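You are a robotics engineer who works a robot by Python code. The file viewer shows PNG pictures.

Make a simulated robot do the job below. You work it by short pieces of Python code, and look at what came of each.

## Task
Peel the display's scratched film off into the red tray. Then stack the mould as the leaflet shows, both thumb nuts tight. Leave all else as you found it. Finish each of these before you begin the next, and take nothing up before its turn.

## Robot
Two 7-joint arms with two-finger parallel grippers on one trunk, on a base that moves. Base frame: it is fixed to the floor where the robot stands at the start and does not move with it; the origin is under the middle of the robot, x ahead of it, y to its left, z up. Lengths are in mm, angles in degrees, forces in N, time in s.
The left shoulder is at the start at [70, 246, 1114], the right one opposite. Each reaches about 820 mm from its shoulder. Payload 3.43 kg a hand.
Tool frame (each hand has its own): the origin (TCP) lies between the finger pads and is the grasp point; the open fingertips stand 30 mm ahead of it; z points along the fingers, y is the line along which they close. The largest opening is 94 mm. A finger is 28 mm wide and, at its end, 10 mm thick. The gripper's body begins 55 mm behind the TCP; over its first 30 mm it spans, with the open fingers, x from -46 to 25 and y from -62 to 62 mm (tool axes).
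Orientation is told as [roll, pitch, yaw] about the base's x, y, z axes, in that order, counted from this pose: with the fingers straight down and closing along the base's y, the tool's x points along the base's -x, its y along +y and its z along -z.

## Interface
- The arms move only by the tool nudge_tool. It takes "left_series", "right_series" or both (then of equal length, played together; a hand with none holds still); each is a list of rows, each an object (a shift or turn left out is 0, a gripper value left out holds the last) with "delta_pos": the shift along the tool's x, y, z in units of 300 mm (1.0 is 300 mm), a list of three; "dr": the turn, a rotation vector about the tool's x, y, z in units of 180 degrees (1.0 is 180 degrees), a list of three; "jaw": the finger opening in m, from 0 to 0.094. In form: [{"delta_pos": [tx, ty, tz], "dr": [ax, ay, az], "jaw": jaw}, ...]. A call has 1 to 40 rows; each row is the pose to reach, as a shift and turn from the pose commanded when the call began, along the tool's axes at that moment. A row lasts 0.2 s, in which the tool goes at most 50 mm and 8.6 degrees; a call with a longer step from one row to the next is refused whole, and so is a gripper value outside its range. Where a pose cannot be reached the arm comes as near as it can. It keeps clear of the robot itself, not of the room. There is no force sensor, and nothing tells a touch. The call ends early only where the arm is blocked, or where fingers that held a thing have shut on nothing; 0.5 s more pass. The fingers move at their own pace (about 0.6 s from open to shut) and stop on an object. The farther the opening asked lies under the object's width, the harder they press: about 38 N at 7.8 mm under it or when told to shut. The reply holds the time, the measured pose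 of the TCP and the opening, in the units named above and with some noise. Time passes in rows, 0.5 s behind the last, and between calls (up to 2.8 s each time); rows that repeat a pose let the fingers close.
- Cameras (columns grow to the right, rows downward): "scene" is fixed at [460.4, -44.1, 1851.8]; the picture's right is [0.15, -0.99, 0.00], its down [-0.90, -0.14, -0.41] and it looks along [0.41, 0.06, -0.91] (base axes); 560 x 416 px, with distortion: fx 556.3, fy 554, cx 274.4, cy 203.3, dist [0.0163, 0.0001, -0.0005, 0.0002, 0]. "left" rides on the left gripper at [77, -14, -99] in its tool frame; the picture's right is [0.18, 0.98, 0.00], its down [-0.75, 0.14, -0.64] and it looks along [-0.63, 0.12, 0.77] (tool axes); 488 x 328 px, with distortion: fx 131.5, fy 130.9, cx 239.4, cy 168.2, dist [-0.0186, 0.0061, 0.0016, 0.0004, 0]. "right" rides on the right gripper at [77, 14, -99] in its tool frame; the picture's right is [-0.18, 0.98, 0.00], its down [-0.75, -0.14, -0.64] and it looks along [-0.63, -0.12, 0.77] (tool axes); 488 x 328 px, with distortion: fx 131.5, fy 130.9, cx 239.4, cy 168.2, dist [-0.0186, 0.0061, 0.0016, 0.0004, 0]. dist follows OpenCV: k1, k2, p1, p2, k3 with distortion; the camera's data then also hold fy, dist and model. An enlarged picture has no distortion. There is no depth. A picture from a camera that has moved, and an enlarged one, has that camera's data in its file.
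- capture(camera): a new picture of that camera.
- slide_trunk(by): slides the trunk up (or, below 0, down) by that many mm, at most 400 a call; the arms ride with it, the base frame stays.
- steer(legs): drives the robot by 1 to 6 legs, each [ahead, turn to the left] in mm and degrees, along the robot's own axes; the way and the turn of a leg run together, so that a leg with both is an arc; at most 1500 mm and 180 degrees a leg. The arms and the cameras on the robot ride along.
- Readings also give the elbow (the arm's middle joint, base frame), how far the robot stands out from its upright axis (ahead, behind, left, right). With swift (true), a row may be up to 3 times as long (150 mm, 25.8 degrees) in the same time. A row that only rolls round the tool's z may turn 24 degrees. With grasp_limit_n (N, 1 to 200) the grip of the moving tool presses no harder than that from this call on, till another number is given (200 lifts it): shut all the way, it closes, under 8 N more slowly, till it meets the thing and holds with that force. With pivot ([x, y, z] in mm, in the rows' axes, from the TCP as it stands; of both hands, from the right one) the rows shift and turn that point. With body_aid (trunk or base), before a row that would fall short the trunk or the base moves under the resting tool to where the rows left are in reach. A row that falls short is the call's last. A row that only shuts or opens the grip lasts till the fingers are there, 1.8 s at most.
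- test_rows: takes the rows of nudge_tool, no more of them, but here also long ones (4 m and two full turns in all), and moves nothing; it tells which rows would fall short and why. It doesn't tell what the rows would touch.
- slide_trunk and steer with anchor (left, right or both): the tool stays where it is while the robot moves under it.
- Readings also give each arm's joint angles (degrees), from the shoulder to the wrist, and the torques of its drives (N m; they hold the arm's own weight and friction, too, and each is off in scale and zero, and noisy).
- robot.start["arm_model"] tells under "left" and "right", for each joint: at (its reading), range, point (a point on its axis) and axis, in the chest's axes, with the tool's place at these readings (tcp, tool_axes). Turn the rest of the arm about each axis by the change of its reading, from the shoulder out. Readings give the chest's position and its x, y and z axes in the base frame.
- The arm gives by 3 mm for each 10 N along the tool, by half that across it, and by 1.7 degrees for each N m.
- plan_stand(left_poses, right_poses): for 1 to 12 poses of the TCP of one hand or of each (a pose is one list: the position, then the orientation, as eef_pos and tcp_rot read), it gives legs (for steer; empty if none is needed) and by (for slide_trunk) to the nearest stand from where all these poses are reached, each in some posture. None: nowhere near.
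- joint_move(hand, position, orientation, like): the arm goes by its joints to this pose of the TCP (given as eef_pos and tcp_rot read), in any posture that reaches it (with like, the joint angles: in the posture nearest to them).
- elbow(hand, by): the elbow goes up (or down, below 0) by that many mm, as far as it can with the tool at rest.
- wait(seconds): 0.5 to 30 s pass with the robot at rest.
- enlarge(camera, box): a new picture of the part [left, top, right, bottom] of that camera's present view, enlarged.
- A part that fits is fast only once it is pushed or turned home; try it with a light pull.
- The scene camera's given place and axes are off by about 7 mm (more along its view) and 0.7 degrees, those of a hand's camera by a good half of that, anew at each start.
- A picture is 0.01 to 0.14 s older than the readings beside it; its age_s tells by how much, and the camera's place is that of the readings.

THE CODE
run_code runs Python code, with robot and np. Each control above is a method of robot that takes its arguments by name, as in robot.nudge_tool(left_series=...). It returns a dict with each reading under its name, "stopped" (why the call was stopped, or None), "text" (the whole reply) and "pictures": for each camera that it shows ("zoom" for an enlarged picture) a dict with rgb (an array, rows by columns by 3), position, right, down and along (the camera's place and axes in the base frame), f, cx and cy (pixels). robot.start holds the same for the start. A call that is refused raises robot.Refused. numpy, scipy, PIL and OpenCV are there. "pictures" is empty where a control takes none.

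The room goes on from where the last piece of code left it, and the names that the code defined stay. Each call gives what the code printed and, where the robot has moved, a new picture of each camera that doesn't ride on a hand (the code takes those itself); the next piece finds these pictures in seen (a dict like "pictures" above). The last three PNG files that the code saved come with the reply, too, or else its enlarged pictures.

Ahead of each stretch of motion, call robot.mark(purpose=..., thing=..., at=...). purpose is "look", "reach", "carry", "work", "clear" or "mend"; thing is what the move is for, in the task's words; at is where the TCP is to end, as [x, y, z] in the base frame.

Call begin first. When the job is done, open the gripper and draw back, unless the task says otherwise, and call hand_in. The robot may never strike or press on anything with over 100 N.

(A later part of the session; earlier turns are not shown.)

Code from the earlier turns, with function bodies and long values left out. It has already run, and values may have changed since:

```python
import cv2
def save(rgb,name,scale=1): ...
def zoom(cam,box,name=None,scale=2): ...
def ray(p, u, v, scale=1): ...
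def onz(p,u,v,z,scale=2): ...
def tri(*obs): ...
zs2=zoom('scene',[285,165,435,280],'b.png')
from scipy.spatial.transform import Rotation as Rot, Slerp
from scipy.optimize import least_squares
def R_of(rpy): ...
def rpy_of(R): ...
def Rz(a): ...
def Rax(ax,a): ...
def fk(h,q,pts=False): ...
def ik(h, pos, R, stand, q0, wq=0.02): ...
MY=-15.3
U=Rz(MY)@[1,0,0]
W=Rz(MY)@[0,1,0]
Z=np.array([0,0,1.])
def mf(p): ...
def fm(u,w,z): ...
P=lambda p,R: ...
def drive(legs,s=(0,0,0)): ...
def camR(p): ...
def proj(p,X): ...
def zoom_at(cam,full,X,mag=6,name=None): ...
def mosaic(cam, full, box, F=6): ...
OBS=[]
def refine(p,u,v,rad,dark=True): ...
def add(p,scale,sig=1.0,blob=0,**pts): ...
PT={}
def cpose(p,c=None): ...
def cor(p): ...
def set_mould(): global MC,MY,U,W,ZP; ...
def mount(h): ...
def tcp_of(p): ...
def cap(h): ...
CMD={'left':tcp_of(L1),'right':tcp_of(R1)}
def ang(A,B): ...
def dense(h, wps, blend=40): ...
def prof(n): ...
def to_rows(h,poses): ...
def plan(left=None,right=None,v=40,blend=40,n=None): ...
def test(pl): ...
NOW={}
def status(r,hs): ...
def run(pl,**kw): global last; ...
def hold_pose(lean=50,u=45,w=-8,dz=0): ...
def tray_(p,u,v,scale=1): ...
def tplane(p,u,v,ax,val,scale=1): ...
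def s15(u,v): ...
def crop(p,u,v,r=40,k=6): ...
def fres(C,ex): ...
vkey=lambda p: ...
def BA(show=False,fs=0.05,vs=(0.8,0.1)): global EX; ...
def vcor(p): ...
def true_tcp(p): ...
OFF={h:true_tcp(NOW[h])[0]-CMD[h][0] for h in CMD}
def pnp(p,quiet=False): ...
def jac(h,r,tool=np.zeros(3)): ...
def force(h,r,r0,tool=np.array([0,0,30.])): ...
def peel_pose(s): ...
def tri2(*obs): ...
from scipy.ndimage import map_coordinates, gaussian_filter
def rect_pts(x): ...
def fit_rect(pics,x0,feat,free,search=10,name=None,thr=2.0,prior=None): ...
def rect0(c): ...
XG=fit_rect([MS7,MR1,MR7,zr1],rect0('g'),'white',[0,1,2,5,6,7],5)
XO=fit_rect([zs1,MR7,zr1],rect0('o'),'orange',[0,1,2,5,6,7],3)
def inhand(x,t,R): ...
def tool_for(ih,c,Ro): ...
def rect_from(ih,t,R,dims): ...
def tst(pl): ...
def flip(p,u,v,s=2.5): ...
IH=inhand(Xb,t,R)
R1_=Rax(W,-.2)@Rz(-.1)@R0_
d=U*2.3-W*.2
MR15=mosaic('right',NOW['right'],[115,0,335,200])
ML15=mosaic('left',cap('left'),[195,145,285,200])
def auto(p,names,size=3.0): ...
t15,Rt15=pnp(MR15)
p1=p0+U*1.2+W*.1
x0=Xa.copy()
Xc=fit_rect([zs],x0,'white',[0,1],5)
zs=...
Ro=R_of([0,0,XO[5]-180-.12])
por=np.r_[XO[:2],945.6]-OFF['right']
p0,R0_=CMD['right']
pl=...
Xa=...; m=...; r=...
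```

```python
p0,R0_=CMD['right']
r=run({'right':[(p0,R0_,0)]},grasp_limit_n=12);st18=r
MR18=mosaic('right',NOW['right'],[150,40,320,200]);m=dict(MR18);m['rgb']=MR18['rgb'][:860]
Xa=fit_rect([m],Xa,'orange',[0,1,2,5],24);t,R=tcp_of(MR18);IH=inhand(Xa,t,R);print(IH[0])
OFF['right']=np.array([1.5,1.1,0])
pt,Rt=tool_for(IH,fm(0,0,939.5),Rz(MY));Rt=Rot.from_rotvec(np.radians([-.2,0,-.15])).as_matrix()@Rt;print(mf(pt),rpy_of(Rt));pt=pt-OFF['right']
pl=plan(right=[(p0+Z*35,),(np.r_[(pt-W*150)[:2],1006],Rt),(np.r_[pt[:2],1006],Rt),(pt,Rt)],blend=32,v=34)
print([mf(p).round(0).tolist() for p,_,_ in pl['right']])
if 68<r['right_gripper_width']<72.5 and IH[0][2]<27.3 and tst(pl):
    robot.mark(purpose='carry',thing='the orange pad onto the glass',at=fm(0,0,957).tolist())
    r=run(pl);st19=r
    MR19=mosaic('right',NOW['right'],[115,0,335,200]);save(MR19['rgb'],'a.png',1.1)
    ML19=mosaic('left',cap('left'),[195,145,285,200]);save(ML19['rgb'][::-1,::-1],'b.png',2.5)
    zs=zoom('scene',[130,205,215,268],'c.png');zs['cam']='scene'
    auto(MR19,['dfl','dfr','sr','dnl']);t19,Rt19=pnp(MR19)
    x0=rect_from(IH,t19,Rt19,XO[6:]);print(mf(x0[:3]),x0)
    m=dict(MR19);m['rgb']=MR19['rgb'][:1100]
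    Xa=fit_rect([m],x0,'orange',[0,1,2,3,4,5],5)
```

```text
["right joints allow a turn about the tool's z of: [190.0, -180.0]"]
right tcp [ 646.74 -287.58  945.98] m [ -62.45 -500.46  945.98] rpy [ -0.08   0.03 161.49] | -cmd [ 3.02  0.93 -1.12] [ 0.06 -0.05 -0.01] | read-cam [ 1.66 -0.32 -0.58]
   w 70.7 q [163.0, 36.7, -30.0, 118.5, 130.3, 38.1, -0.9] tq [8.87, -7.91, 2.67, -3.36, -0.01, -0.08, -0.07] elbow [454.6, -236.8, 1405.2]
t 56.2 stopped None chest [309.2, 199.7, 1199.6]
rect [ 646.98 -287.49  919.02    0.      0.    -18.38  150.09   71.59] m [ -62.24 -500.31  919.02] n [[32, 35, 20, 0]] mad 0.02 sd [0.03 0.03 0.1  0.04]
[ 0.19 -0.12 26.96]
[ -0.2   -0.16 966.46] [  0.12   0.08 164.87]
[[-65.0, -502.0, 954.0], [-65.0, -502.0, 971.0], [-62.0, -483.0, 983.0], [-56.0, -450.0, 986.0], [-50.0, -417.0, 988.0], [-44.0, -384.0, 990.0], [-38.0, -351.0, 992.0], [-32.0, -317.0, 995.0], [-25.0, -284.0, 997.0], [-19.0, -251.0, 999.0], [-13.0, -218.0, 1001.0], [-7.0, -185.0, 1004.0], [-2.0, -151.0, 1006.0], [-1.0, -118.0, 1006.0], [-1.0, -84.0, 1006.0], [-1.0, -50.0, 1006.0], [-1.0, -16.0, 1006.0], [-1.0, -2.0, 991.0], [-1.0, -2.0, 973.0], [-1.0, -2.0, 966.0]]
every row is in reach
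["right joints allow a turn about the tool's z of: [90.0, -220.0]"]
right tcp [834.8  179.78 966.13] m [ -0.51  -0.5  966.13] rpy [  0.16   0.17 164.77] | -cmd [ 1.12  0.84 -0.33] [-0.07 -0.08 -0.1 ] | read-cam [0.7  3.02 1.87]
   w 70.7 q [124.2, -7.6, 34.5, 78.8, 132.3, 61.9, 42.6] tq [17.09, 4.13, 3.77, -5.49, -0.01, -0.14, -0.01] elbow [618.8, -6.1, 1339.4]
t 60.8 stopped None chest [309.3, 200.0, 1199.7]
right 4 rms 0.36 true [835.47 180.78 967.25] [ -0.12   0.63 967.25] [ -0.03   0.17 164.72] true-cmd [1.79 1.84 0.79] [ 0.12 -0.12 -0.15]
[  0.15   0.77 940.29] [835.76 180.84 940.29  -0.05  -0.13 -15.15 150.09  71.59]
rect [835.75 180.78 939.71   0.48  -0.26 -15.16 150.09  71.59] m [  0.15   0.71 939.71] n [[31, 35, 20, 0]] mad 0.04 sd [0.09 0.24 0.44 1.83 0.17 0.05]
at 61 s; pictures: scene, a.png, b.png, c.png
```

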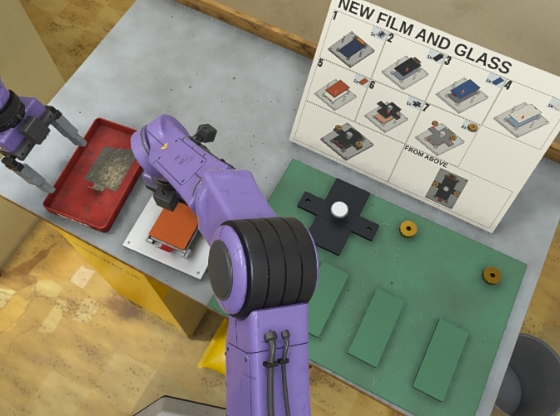

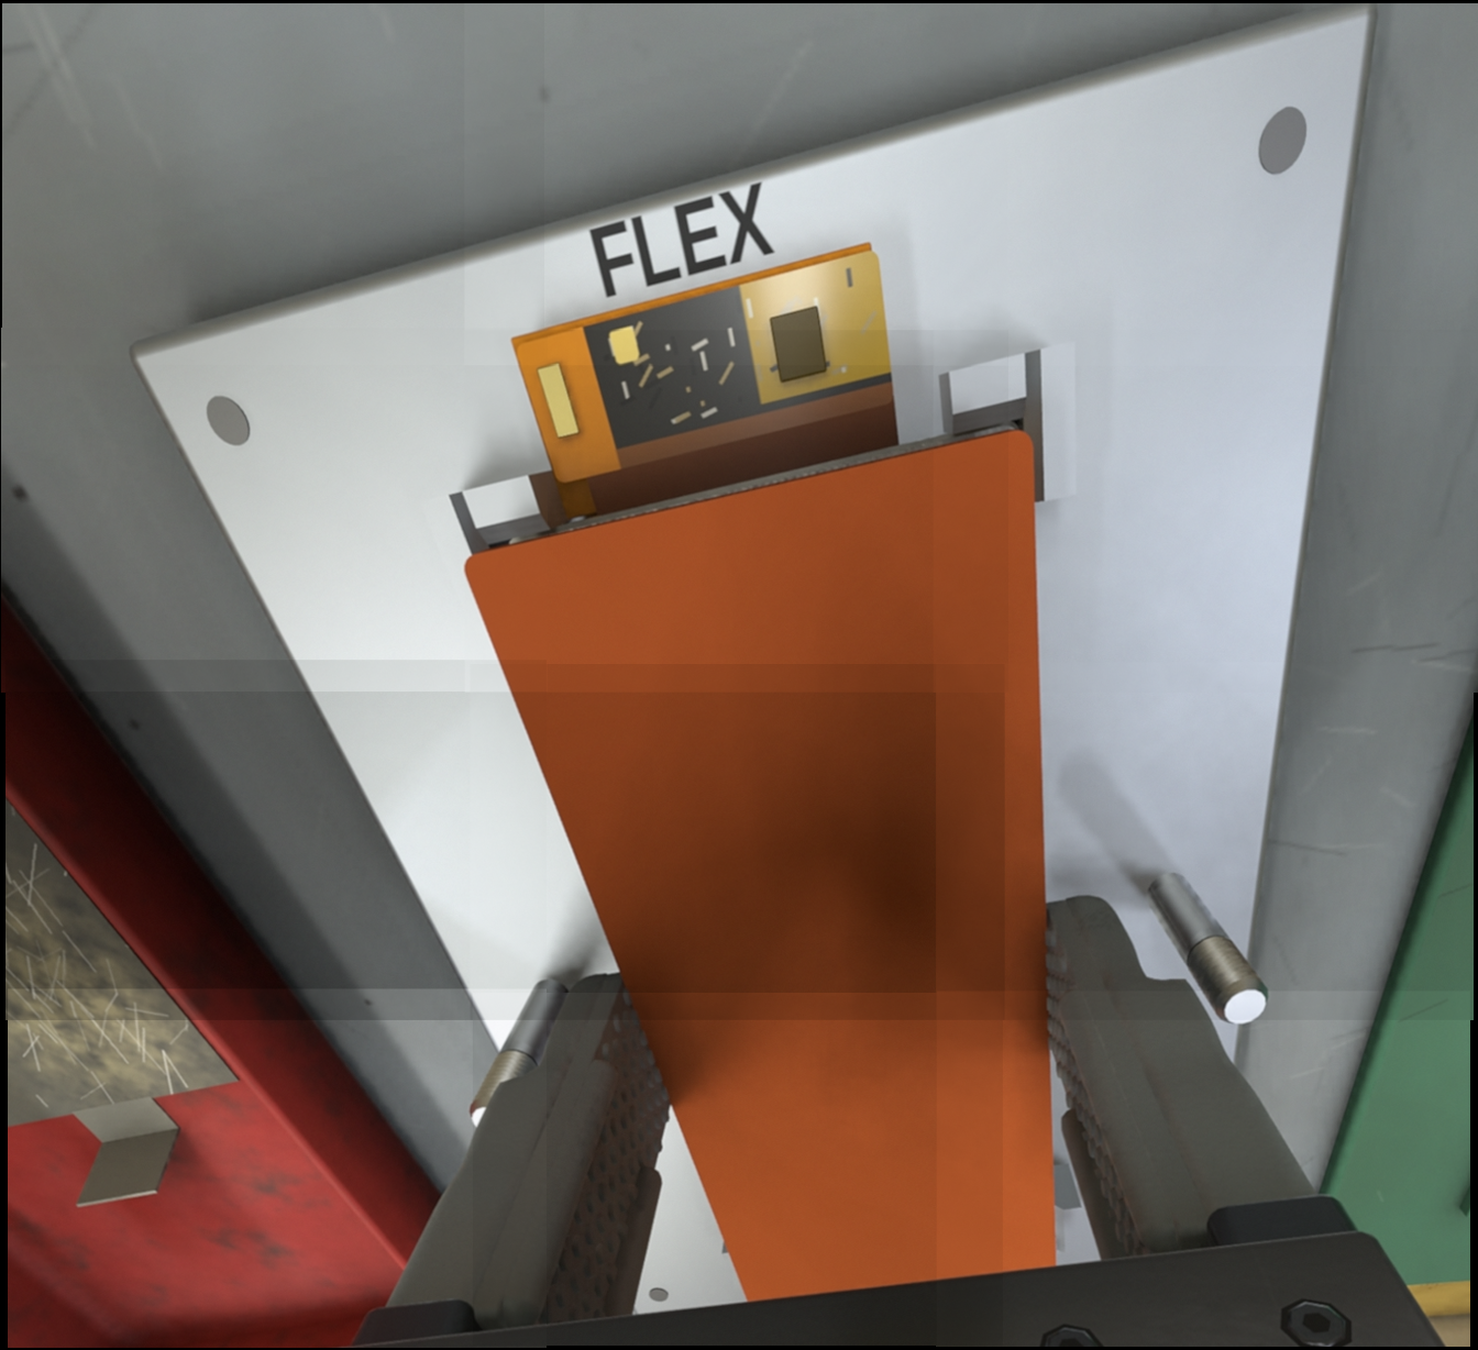

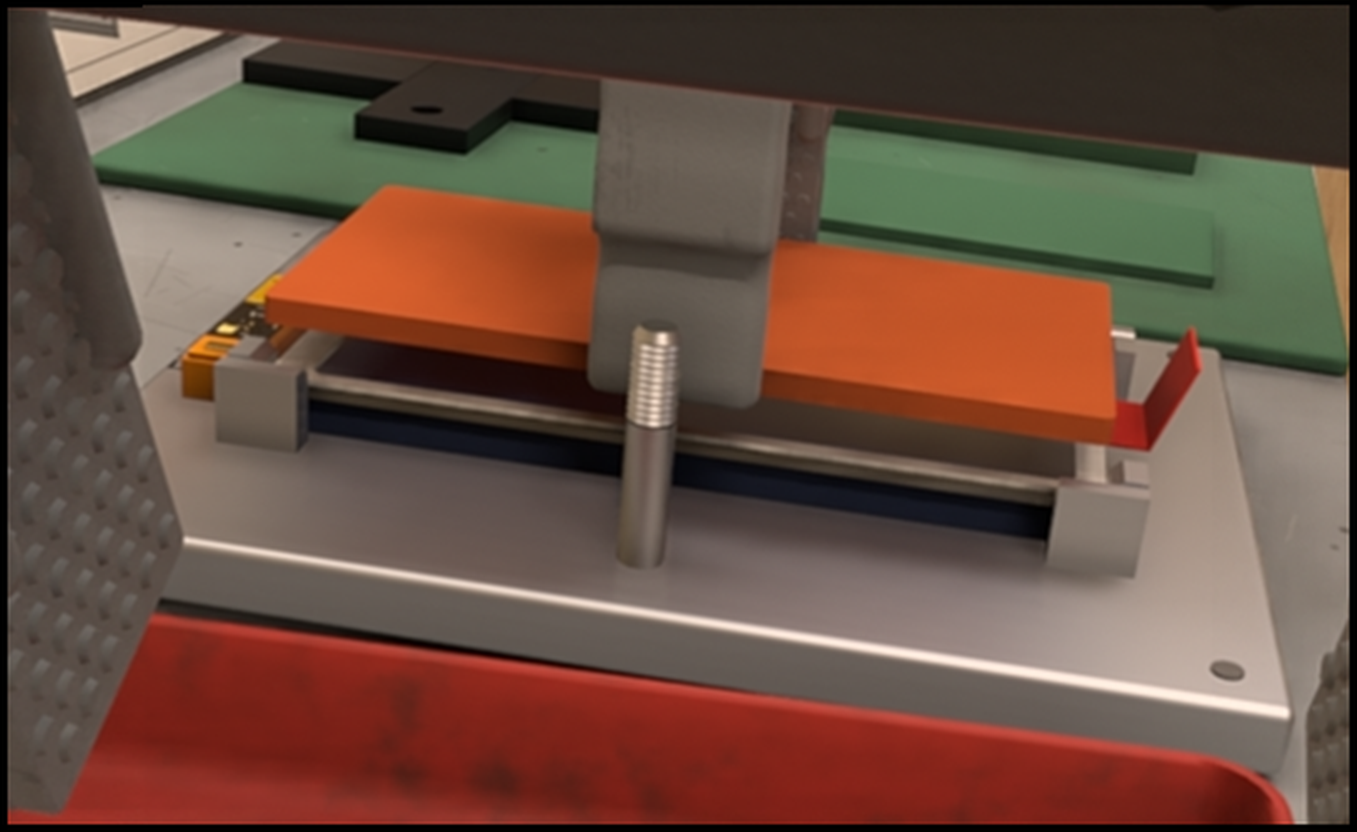

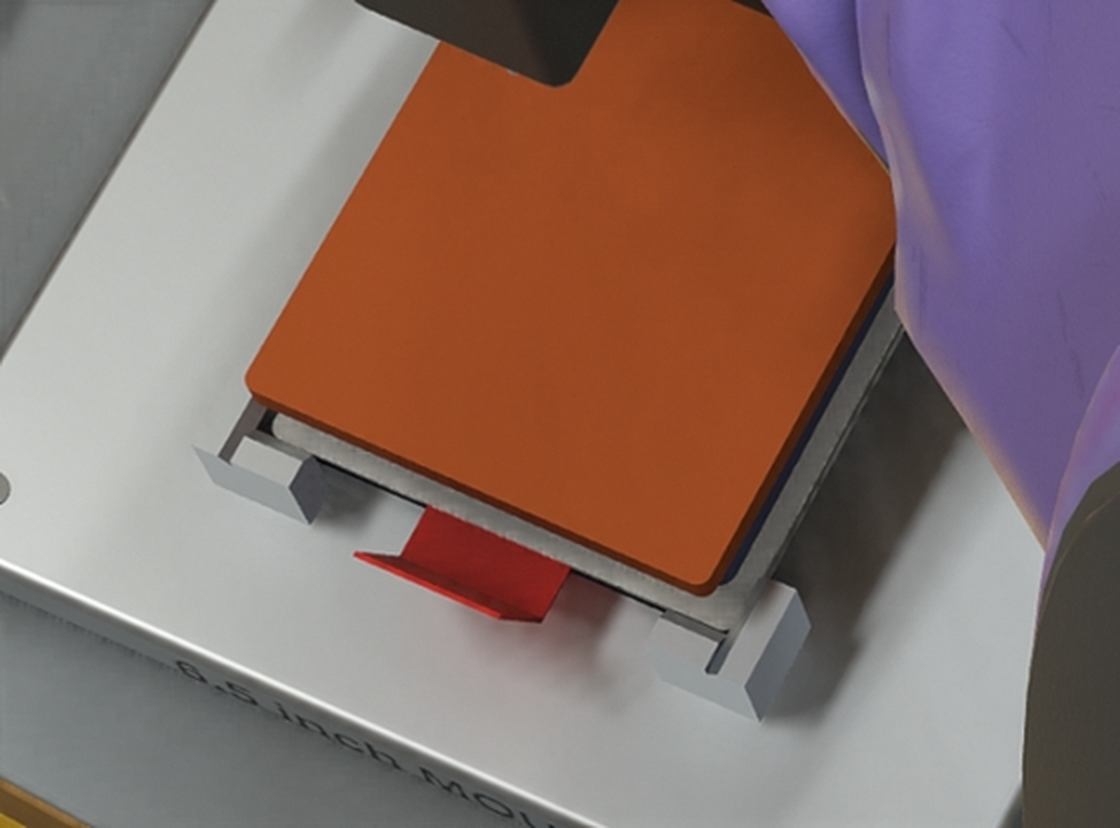

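```python
print('scene near corners',[mf(onz(cor(zs),u,v,940.2)) for u,v in[(242,384),(709,589)]])
p0,R0_=CMD['right'];R1_=Rz(.3)@Rax(W,.15)@R0_;d=-W*.9
r=run({'right':[(p0+d*a-Z*b,R1_,None) for a,b in((.7,2),(1,5),(1,7.5),(1,8.5))]});p1=CMD['right'][0]
MR20=mosaic('right',NOW['right'],[115,0,335,200]);auto(MR20,['dfl','dfr','sr']);t20,Rt20=pnp(MR20)
x0=rect_from(IH,t20,Rt20,XO[6:]);print(mf(x0[:3]),x0)
if np.abs(mf(x0[:3])[:2]).max()<.9 and x0[2]<932.6:
    robot.mark(purpose='clear',thing='the orange pad',at=p1.tolist())
    r=run({'right':[(p1,R1_,80)]})
    MR20=mosaic('right',NOW['right'],[115,0,335,200]);auto(MR20,['dfl','dfr']);pnp(MR20)
    m=dict(MR20);m['rgb']=MR20['rgb'][:1100];Xa=fit_rect([m],x0,'orange',[0,1,2,4,5],6)
save(MR20['rgb'],'a.png',.9)
ML20=mosaic('left',cap('left'),[195,145,285,200]);save(ML20['rgb'][::-1,::-1],'b.png',2.5)
zs=zoom('scene',[130,205,215,268],'c.png')
```

```text
scene near corners [array([-73.62,  36.52, 940.2 ]), array([-73.85, -34.69, 940.2 ])]
["right joints allow a turn about the tool's z of: [90.0, -220.0]"]
right tcp [835.37 180.29 957.52] m [ -0.09   0.14 957.52] rpy [  0.1    0.19 165.25] | -cmd [ 1.92  2.22 -0.44] [-0.05 -0.25  0.08] | read-cam [-0.37  0.81  0.38]
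   w 70.7 q [123.0, -7.6, 34.2, 78.8, 131.9, 60.8, 42.7] tq [15.78, 4.01, 3.18, -5.5, -0.02, -0.04, -0.11] elbow [624.0, -1.5, 1334.8]
t 61.9 stopped None chest [309.2, 199.9, 1199.7]
right 3 rms 0.39 true [835.26 179.43 957.58] [  0.03  -0.73 957.58] [ -0.02   0.2  165.17] true-cmd [ 1.81  1.36 -0.38] [ 0.07 -0.3   0.  ]
[  0.31  -0.59 930.63] [835.57 179.48 930.63  -0.05  -0.17 -14.7  150.09  71.59]
["right joints allow a turn about the tool's z of: [90.0, -220.0]"]
right tcp [835.67 180.33 957.21] m [  0.19   0.25 957.21] rpy [  0.08   0.13 165.25] | -cmd [ 2.22  2.26 -0.75] [-0.02 -0.2   0.09] | read-cam [-0.47  0.77  0.39]
   w 79.5 q [122.9, -7.6, 34.2, 78.7, 131.9, 60.9, 42.7] tq [17.08, 3.62, 3.48, -5.2, 0.01, -0.12, -0.03] elbow [620.3, -3.6, 1332.9]
t 62.5 stopped None chest [309.3, 199.8, 1199.7]
right 2 rms 0.09 true [835.55 179.72 957.4 ] [  0.23  -0.36 957.4 ] [  0.11   0.13 165.17] true-cmd [ 2.1   1.66 -0.56] [-0.05 -0.19 -0.  ]
rect [835.64 179.69 930.09  -0.05  -0.11 -14.71 150.09  71.59] m [  0.33  -0.38 930.09] n [[31, 35, 20, 0]] mad 0.22 sd [0.03 0.03 0.12 0.17 0.04]
at 63 s; pictures: scene, a.png, b.png, c.png
```

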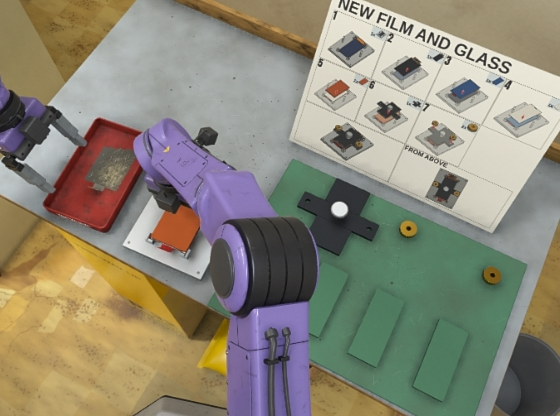

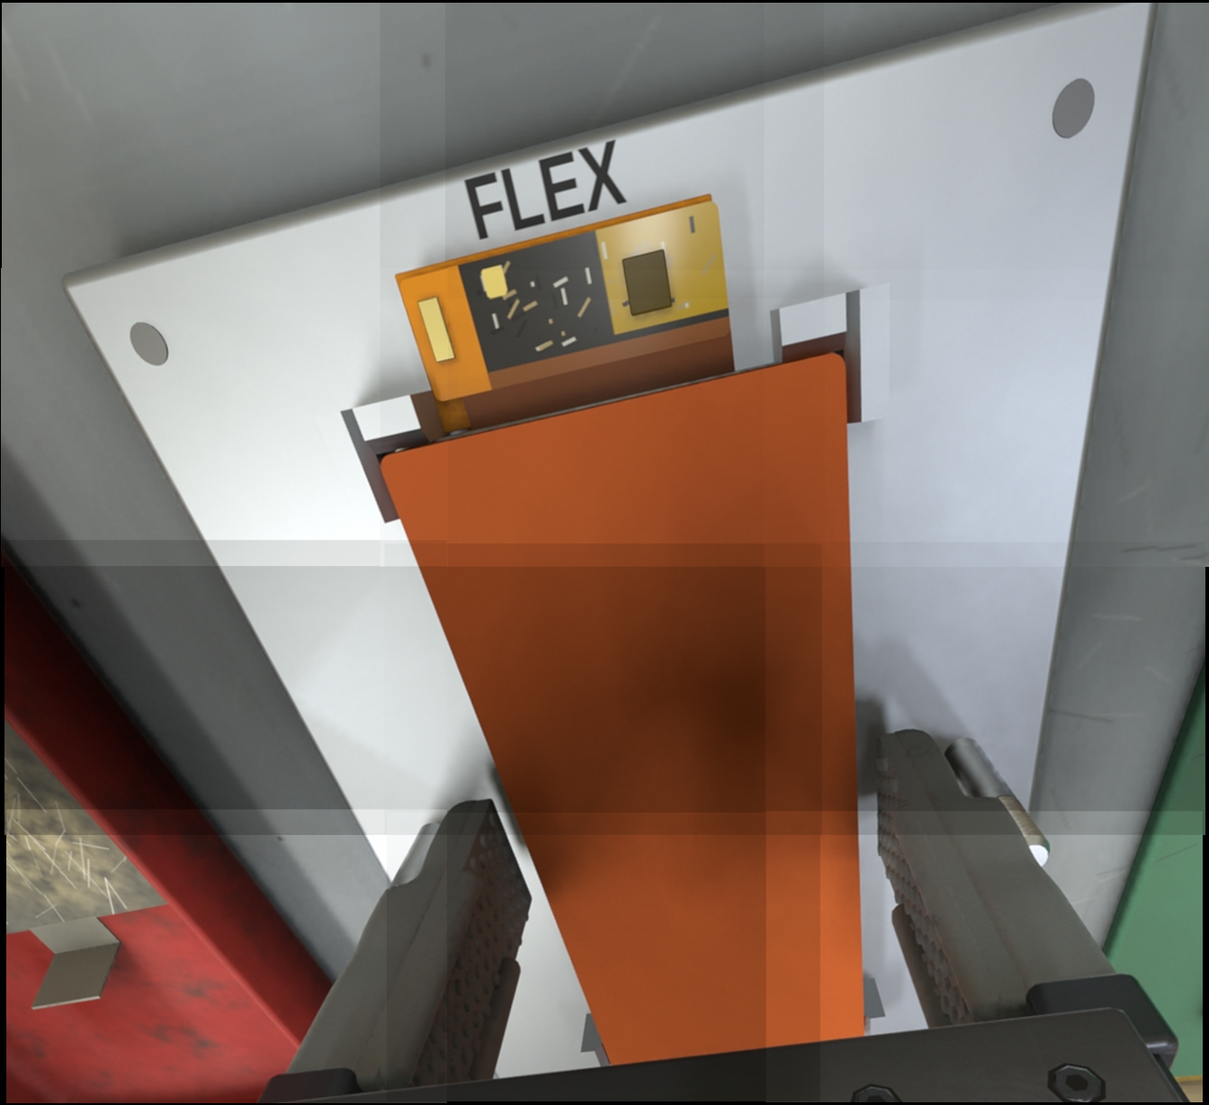

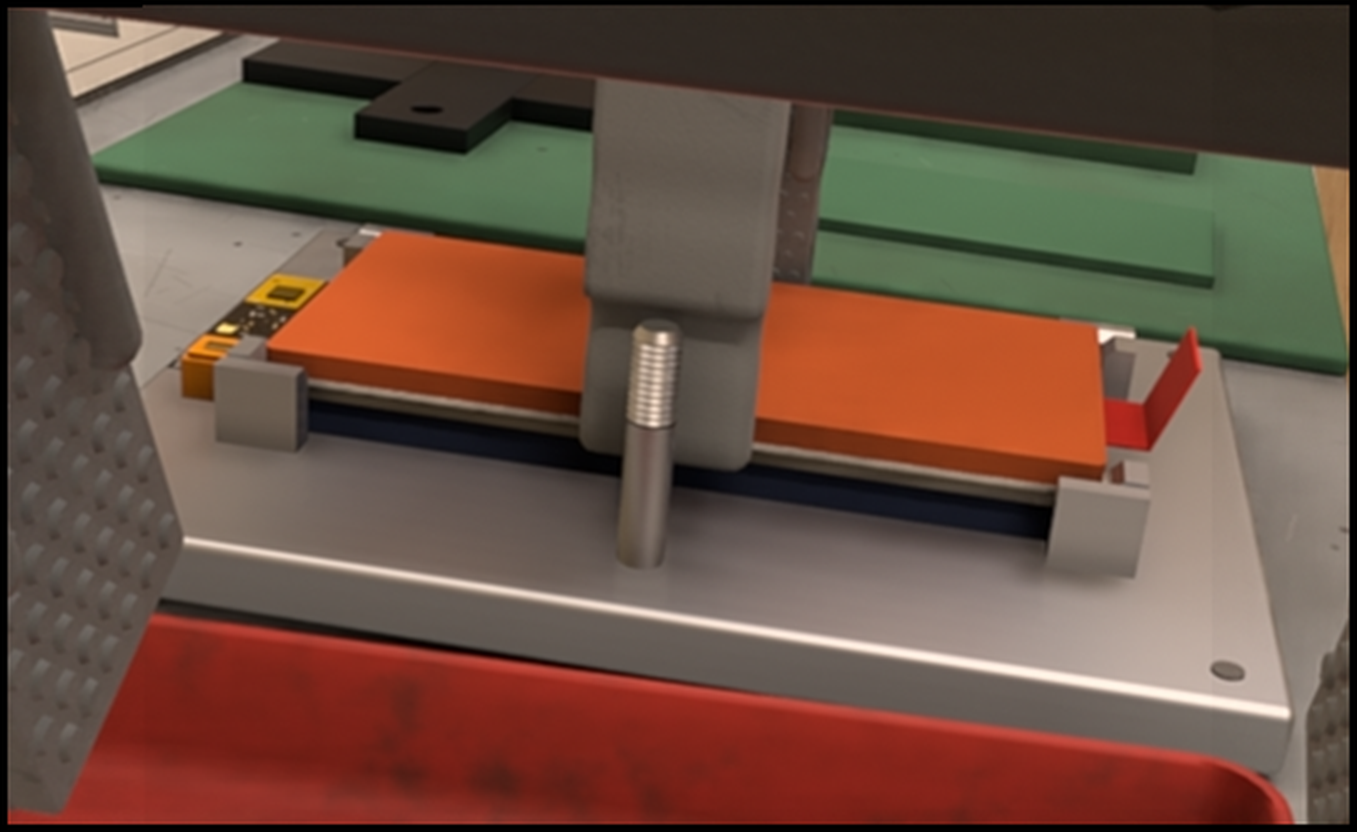

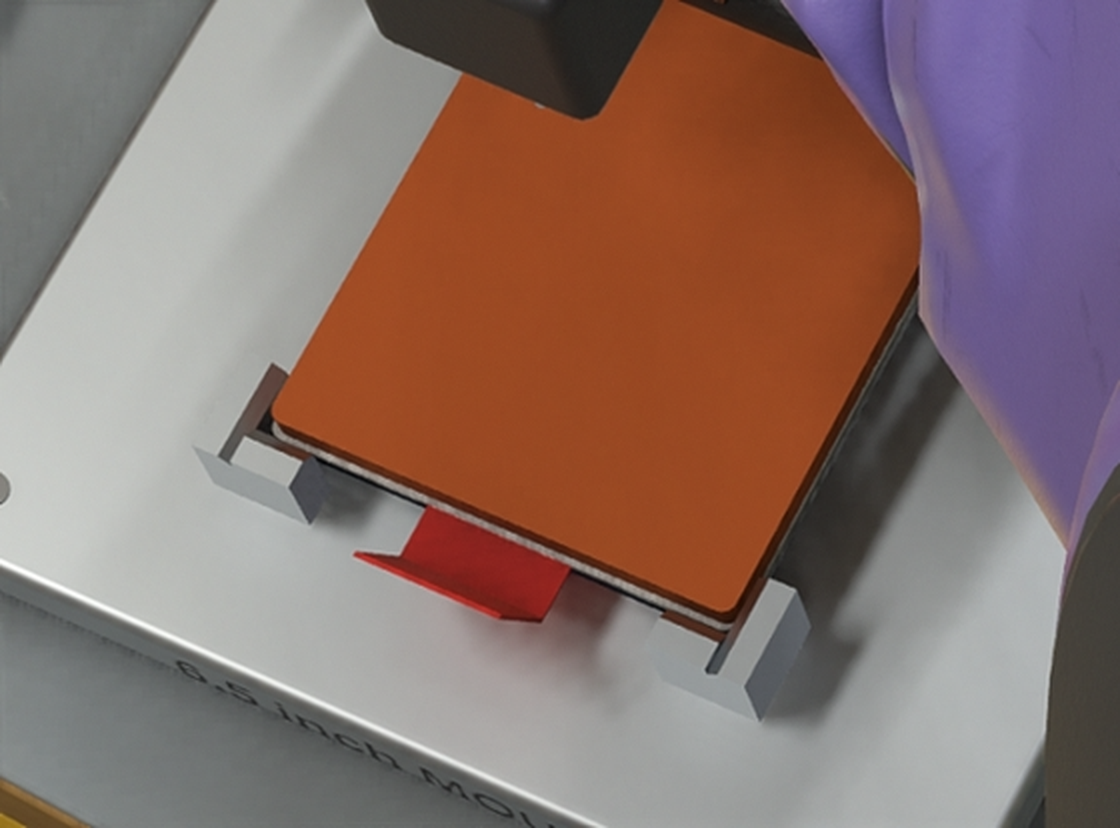

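```python
PC=(PT['hl']+PT['hr'])/2;d=PT['hl']-PT['hr'];PY=np.degrees(np.arctan2(-d[0],d[1]));print(PC,PY,np.linalg.norm(d))
print('knob dia',np.linalg.norm(onz(cor(zs2),350,319,940)-onz(cor(zs2),478,319,940)),'hole',np.linalg.norm(onz(cor(zs2),605,464,914.8)-onz(cor(zs2),643,464,914.8)),
      'nut',np.linalg.norm(onz(cor(zs2),846,457,922.8)-onz(cor(zs2),969,457,922.8)),'nut hole',np.linalg.norm(onz(cor(zs2),889.5,456,922.8)-onz(cor(zs2),925,456,922.8)))
OFF['right']=np.array([2.8,1.,-.8]);Rp=R_of([0,0,PY-180]);pk=np.r_[PC[:2],951]-OFF['right']
p0,R0_=CMD['right']
pl=plan(right=[(np.r_[p0[:2],1008],R0_,80),(np.r_[pk[:2],1002],Rp,54),(pk,Rp,54)],blend=32,v=34)
print([mf(p).round(0).tolist() for p,_,_ in pl['right']])
if tst(pl):
    robot.mark(purpose='reach',thing='the press plate',at=np.r_[PC[:2],951].tolist())
    r=run(pl);st21=r
    MR21=mosaic('right',NOW['right'],[150,40,320,200]);save(MR21['rgb'],'a.png',1.2)
    MS21=mosaic('scene',cap('scene'),[120,148,255,285]);save(MS21['rgb'],'b.png',1.4)
    ML21=mosaic('left',cap('left'),[195,145,285,200]);save(ML21['rgb'][::-1,::-1],'c.png',2.5)
```

```text
[875.55 -93.23 914.78] -18.158397841999474 123.9274510818965
knob dia 32.20799560139497 hole 9.667084606025986 nut 31.060436056385665 nut hole 8.965605748698025
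[[-1.0, -3.0, 965.0], [-1.0, -3.0, 983.0], [1.0, -8.0, 1006.0], [13.0, -37.0, 1007.0], [26.0, -67.0, 1006.0], [39.0, -98.0, 1006.0], [53.0, -129.0, 1005.0], [66.0, -160.0, 1004.0], [79.0, -191.0, 1004.0], [92.0, -222.0, 1003.0], [104.0, -250.0, 1000.0], [106.0, -256.0, 976.0], [106.0, -256.0, 959.0], [106.0, -256.0, 952.0]]
every row is in reach
["right joints allow a turn about the tool's z of: [170.0, -190.0]"]
right tcp [875.36 -93.47 950.9 ] m [ 108.76 -254.22  950.9 ] rpy [ -0.13  -0.05 161.76] | -cmd [ 2.61  0.76 -0.9 ] [ 0.14  0.01 -0.09] | read-cam [1.84 0.67 1.6 ]
   w 55.4 q [124.5, 21.9, 19.8, 81.8, 126.4, 60.4, 18.8] tq [16.82, -1.37, 4.11, -4.52, -0.02, -0.08, 0.05] elbow [604.4, -156.8, 1331.3]
t 65.7 stopped None chest [309.2, 199.4, 1200.0]
at 66 s; pictures: scene, a.png, b.png, c.png
```

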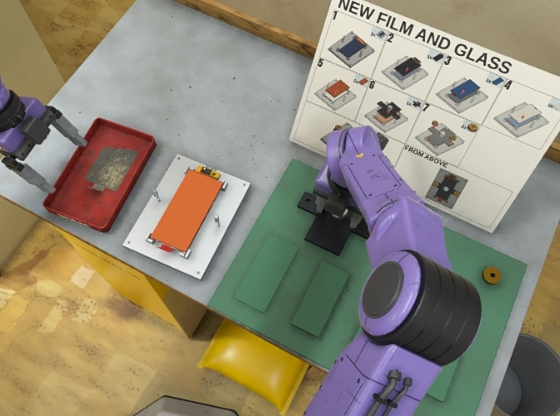

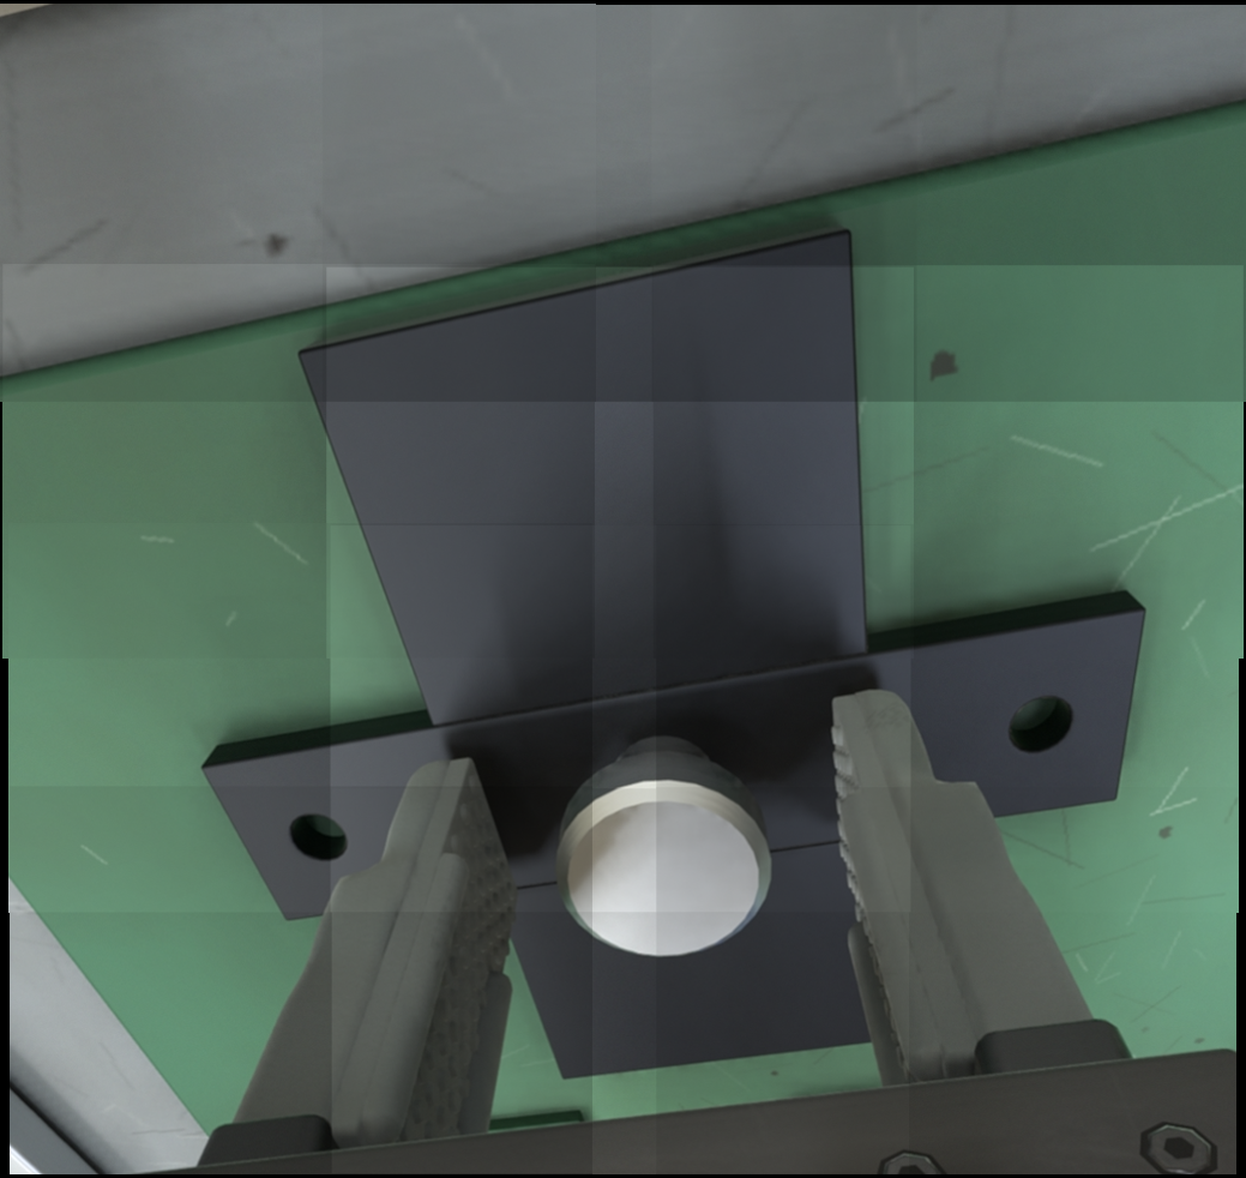

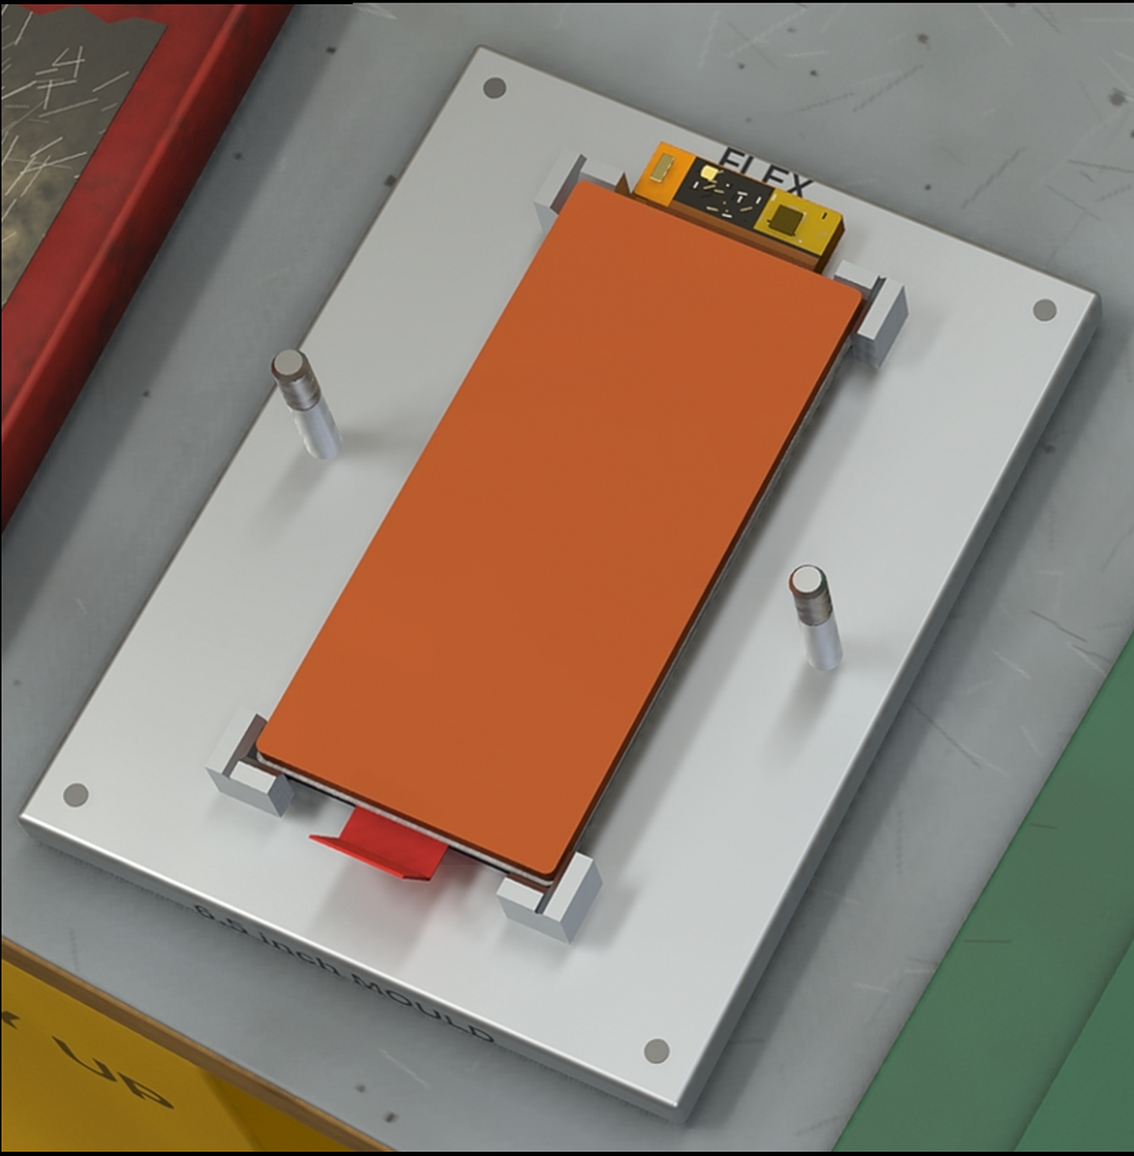

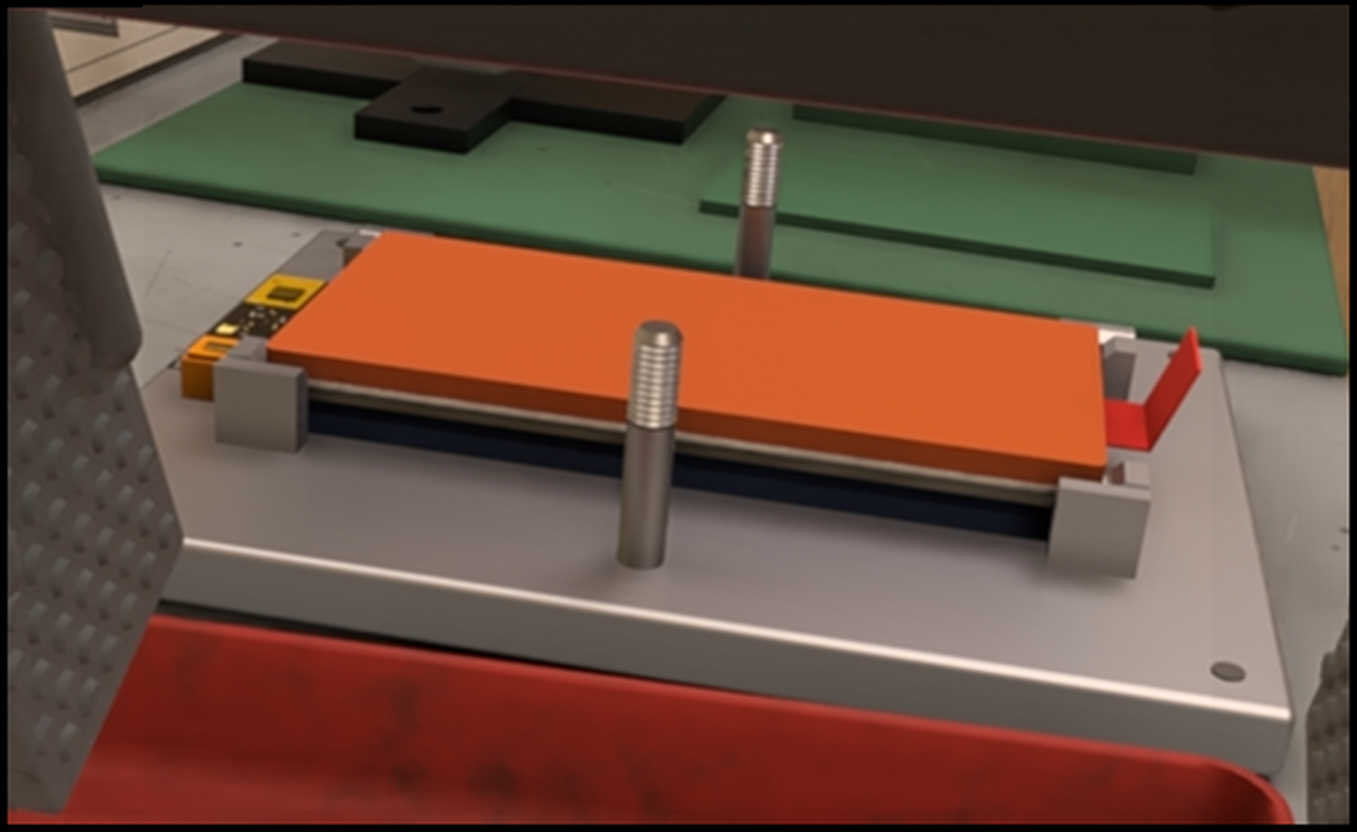

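```python
print('pad corners',[mf(onz(cor(MS21),u,v,931.3,1.4)) for u,v in[(579,178),(864,292),(551,877),(254,746)]])
add(MR21,1.2,1,hl=(318,837),hr=(1040.5,724),pfl=(299,353),pfr=(850,231),pnl=(563,1078),sp2=(943,365),sp3=(1164,832),knob=(663,881))
t21,Rt21=pnp(MR21);print('knob axis in tool',Rt21.T@(PC-t21))
if np.abs((Rt21.T@(PC-t21))[:2]).max()<2.5:
    p0,R0_=CMD['right']
    robot.mark(purpose='carry',thing='the press plate onto the studs',at=fm(0,0,975).tolist())
    r=run({'right':[(p0,R0_,0)]+[(p0+Z*a,R0_,None) for a in(3,10,22,36,48,55)]},grasp_limit_n=200);st22=r
    MR22=mosaic('right',NOW['right'],[150,40,320,200]);save(MR22['rgb'],'a.png',1.2)
```

```text
pad corners [array([ 75.29,  35.17, 931.3 ]), array([ 75.72, -35.67, 931.3 ]), array([-73.85, -36.53, 931.3 ]), array([-73.51,  34.55, 931.3 ])]
right 8 rms 1.61 true [875.62 -93.33 951.12] [ 108.97 -254.01  951.12] [ -0.04  -0.06 161.75] true-cmd [ 2.88  0.9  -0.68] [ 0.06  0.05 -0.09]
knob axis in tool [-0.06 -0.05 36.34]
["right joints allow a turn about the tool's z of: [170.0, -190.0]"]
right tcp [ 877.01  -94.66 1006.78] m [ 110.65 -254.94 1006.78] rpy [ -0.22  -0.09 161.81] | -cmd [ 4.26 -0.43 -0.02] [ 0.23  0.02 -0.04] | read-cam [-0.21  1.46  0.22]
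   w 31.0 q [131.1, 22.8, 20.3, 82.6, 125.4, 67.6, 15.7] tq [18.73, -1.4, 4.84, -6.03, 0.0, 0.07, -0.09] elbow [586.4, -159.5, 1356.8]
t 67.8 stopped None chest [309.5, 199.4, 1200.0]
at 68 s; pictures: scene, a.png
```

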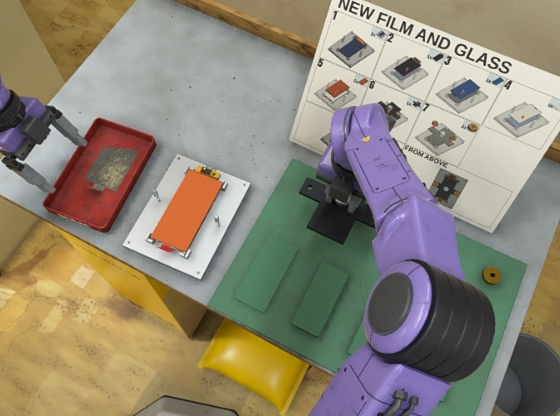

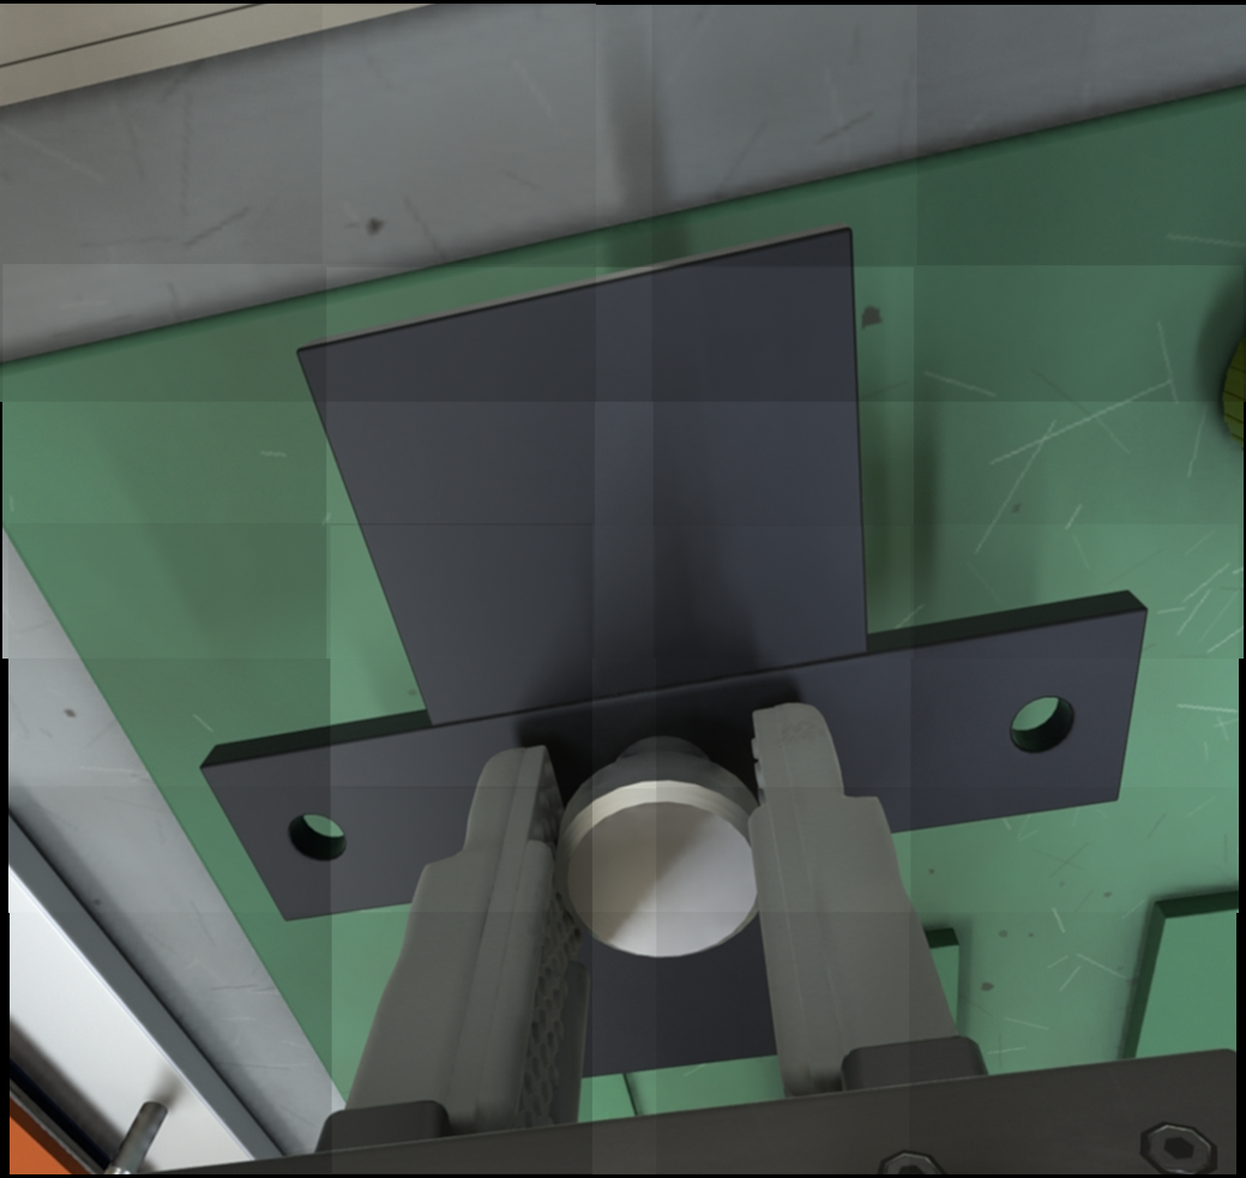

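```python
pix21=[(318,837),(1040.5,724),(299,353),(850,231),(202,768),(1145,608),(287,920),(1116,799)]
pix22=[(317,837),(1042.5,724),(297,351),(852,229),(200,768),(1147,608),(286,921),(1118,800)]
PM=np.array([Rz(-PY)@(onz(vcor(MR21),u,v,914.78,1.2)-PC) for u,v in pix21]);print(PM)
def fit_obj(p,pix,scale,M,ih0,sg=(3,1.)):
    t,R=tcp_of(p);q=cor(p);uv=(np.array(pix)+.5)/scale-.5
    def g(x): return ih0[0]+x[:3],Rot.from_rotvec(np.radians(x[3:])).as_matrix()@ih0[1]
    def f(x): c,Ro_=g(x);return np.r_[(proj(q,t+(c+M@Ro_.T)@R.T)-uv).ravel(),x[:3]/sg[0],x[3:]/sg[1]]
    s=least_squares(f,np.zeros(6));print('in-hand change',s.x,'rms',np.sqrt(np.mean(s.fun**2)).round(2));return g(s.x)
IH=fit_obj(MR22,pix22,1.2,PM,(Rt21.T@(PC-t21),Rt21.T@Rz(PY)))
OFF['right']=np.array([1.8,1.5,0])
pt,Rt=tool_for(IH,fm(0,-.07,959.5+7.8),Rz(MY));print(mf(pt),rpy_of(Rt));pt=pt-OFF['right']
p0=CMD['right'][0]
pl=plan(right=[(np.r_[(pt+(p0-pt)*.6)[:2],1018],),(np.r_[pt[:2],1018],Rt),(pt,Rt)],blend=26,v=30)
print([mf(p).round(0).tolist() for p,_,_ in pl['right']])
if tst(pl):
    r=run(pl);st23=r
    MR23=mosaic('right',NOW['right'],[150,15,320,200]);save(MR23['rgb'],'a.png',1.2)
    ML23=mosaic('left',cap('left'),[195,145,285,200]);save(ML23['rgb'][::-1,::-1],'b.png',2.5)
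    auto(MR23,['dfl','dfr','dnl','dnr']);t23,Rt23=pnp(MR23)
    x0=rect_from(IH,t23,Rt23,[0,0]);print(mf(x0[:3]),x0,MY)
    zs=zoom('scene',[130,170,240,268],'c.png');zs['cam']='scene'
```

```text
[[  0.19  61.79   0.  ]
 [  0.12 -61.91   0.  ]
 [ 69.6   34.43   0.  ]
 [ 69.59 -34.77   0.  ]
 [ 16.61  75.31   0.  ]
 [ 16.77 -75.65   0.  ]
 [-16.49  75.21   0.  ]
 [-16.58 -75.69   0.  ]]
in-hand change [ 0.26  0.07 -0.59 -0.    0.08  0.04] rms 0.22
[  -0.11   -0.07 1003.05] [ -0.04  -0.15 165.09]
[[104.0, -250.0, 1007.0], [98.0, -236.0, 1009.0], [89.0, -214.0, 1011.0], [78.0, -188.0, 1014.0], [66.0, -162.0, 1017.0], [55.0, -135.0, 1018.0], [44.0, -109.0, 1018.0], [33.0, -83.0, 1018.0], [22.0, -57.0, 1018.0], [11.0, -30.0, 1018.0], [1.0, -8.0, 1017.0], [-1.0, -2.0, 1009.0], [-1.0, -2.0, 1003.0]]
every row is in reach
["right joints allow a turn about the tool's z of: [90.0, -220.0]"]
right tcp [ 835.47  179.52 1003.04] m [   0.21   -0.58 1003.04] rpy [  0.06  -0.41 164.92] | -cmd [ 1.97  0.93 -0.01] [-0.03  0.29 -0.17] | read-cam [1.63 1.18 0.36]
   w 31.0 q [127.5, -5.8, 36.5, 78.9, 131.7, 67.1, 39.9] tq [18.17, 5.17, 3.67, -5.7, 0.0, -0.09, -0.04] elbow [611.4, -9.9, 1354.5]
t 70.9 stopped None chest [309.5, 199.8, 1199.6]
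skip dnl 4.55
right 3 rms 0.06 true [ 836.07  180.14 1003.28] [   0.63    0.17 1003.28] [  0.01  -0.39 164.92] true-cmd [2.57 1.54 0.23] [ 0.01  0.25 -0.16]
[  0.58   0.13 967.53] [836.02 180.12 967.53  -0.05   0.24 -15.02   0.     0.  ] -14.856336464900368
at 71 s; pictures: scene, a.png, b.png, c.png
```

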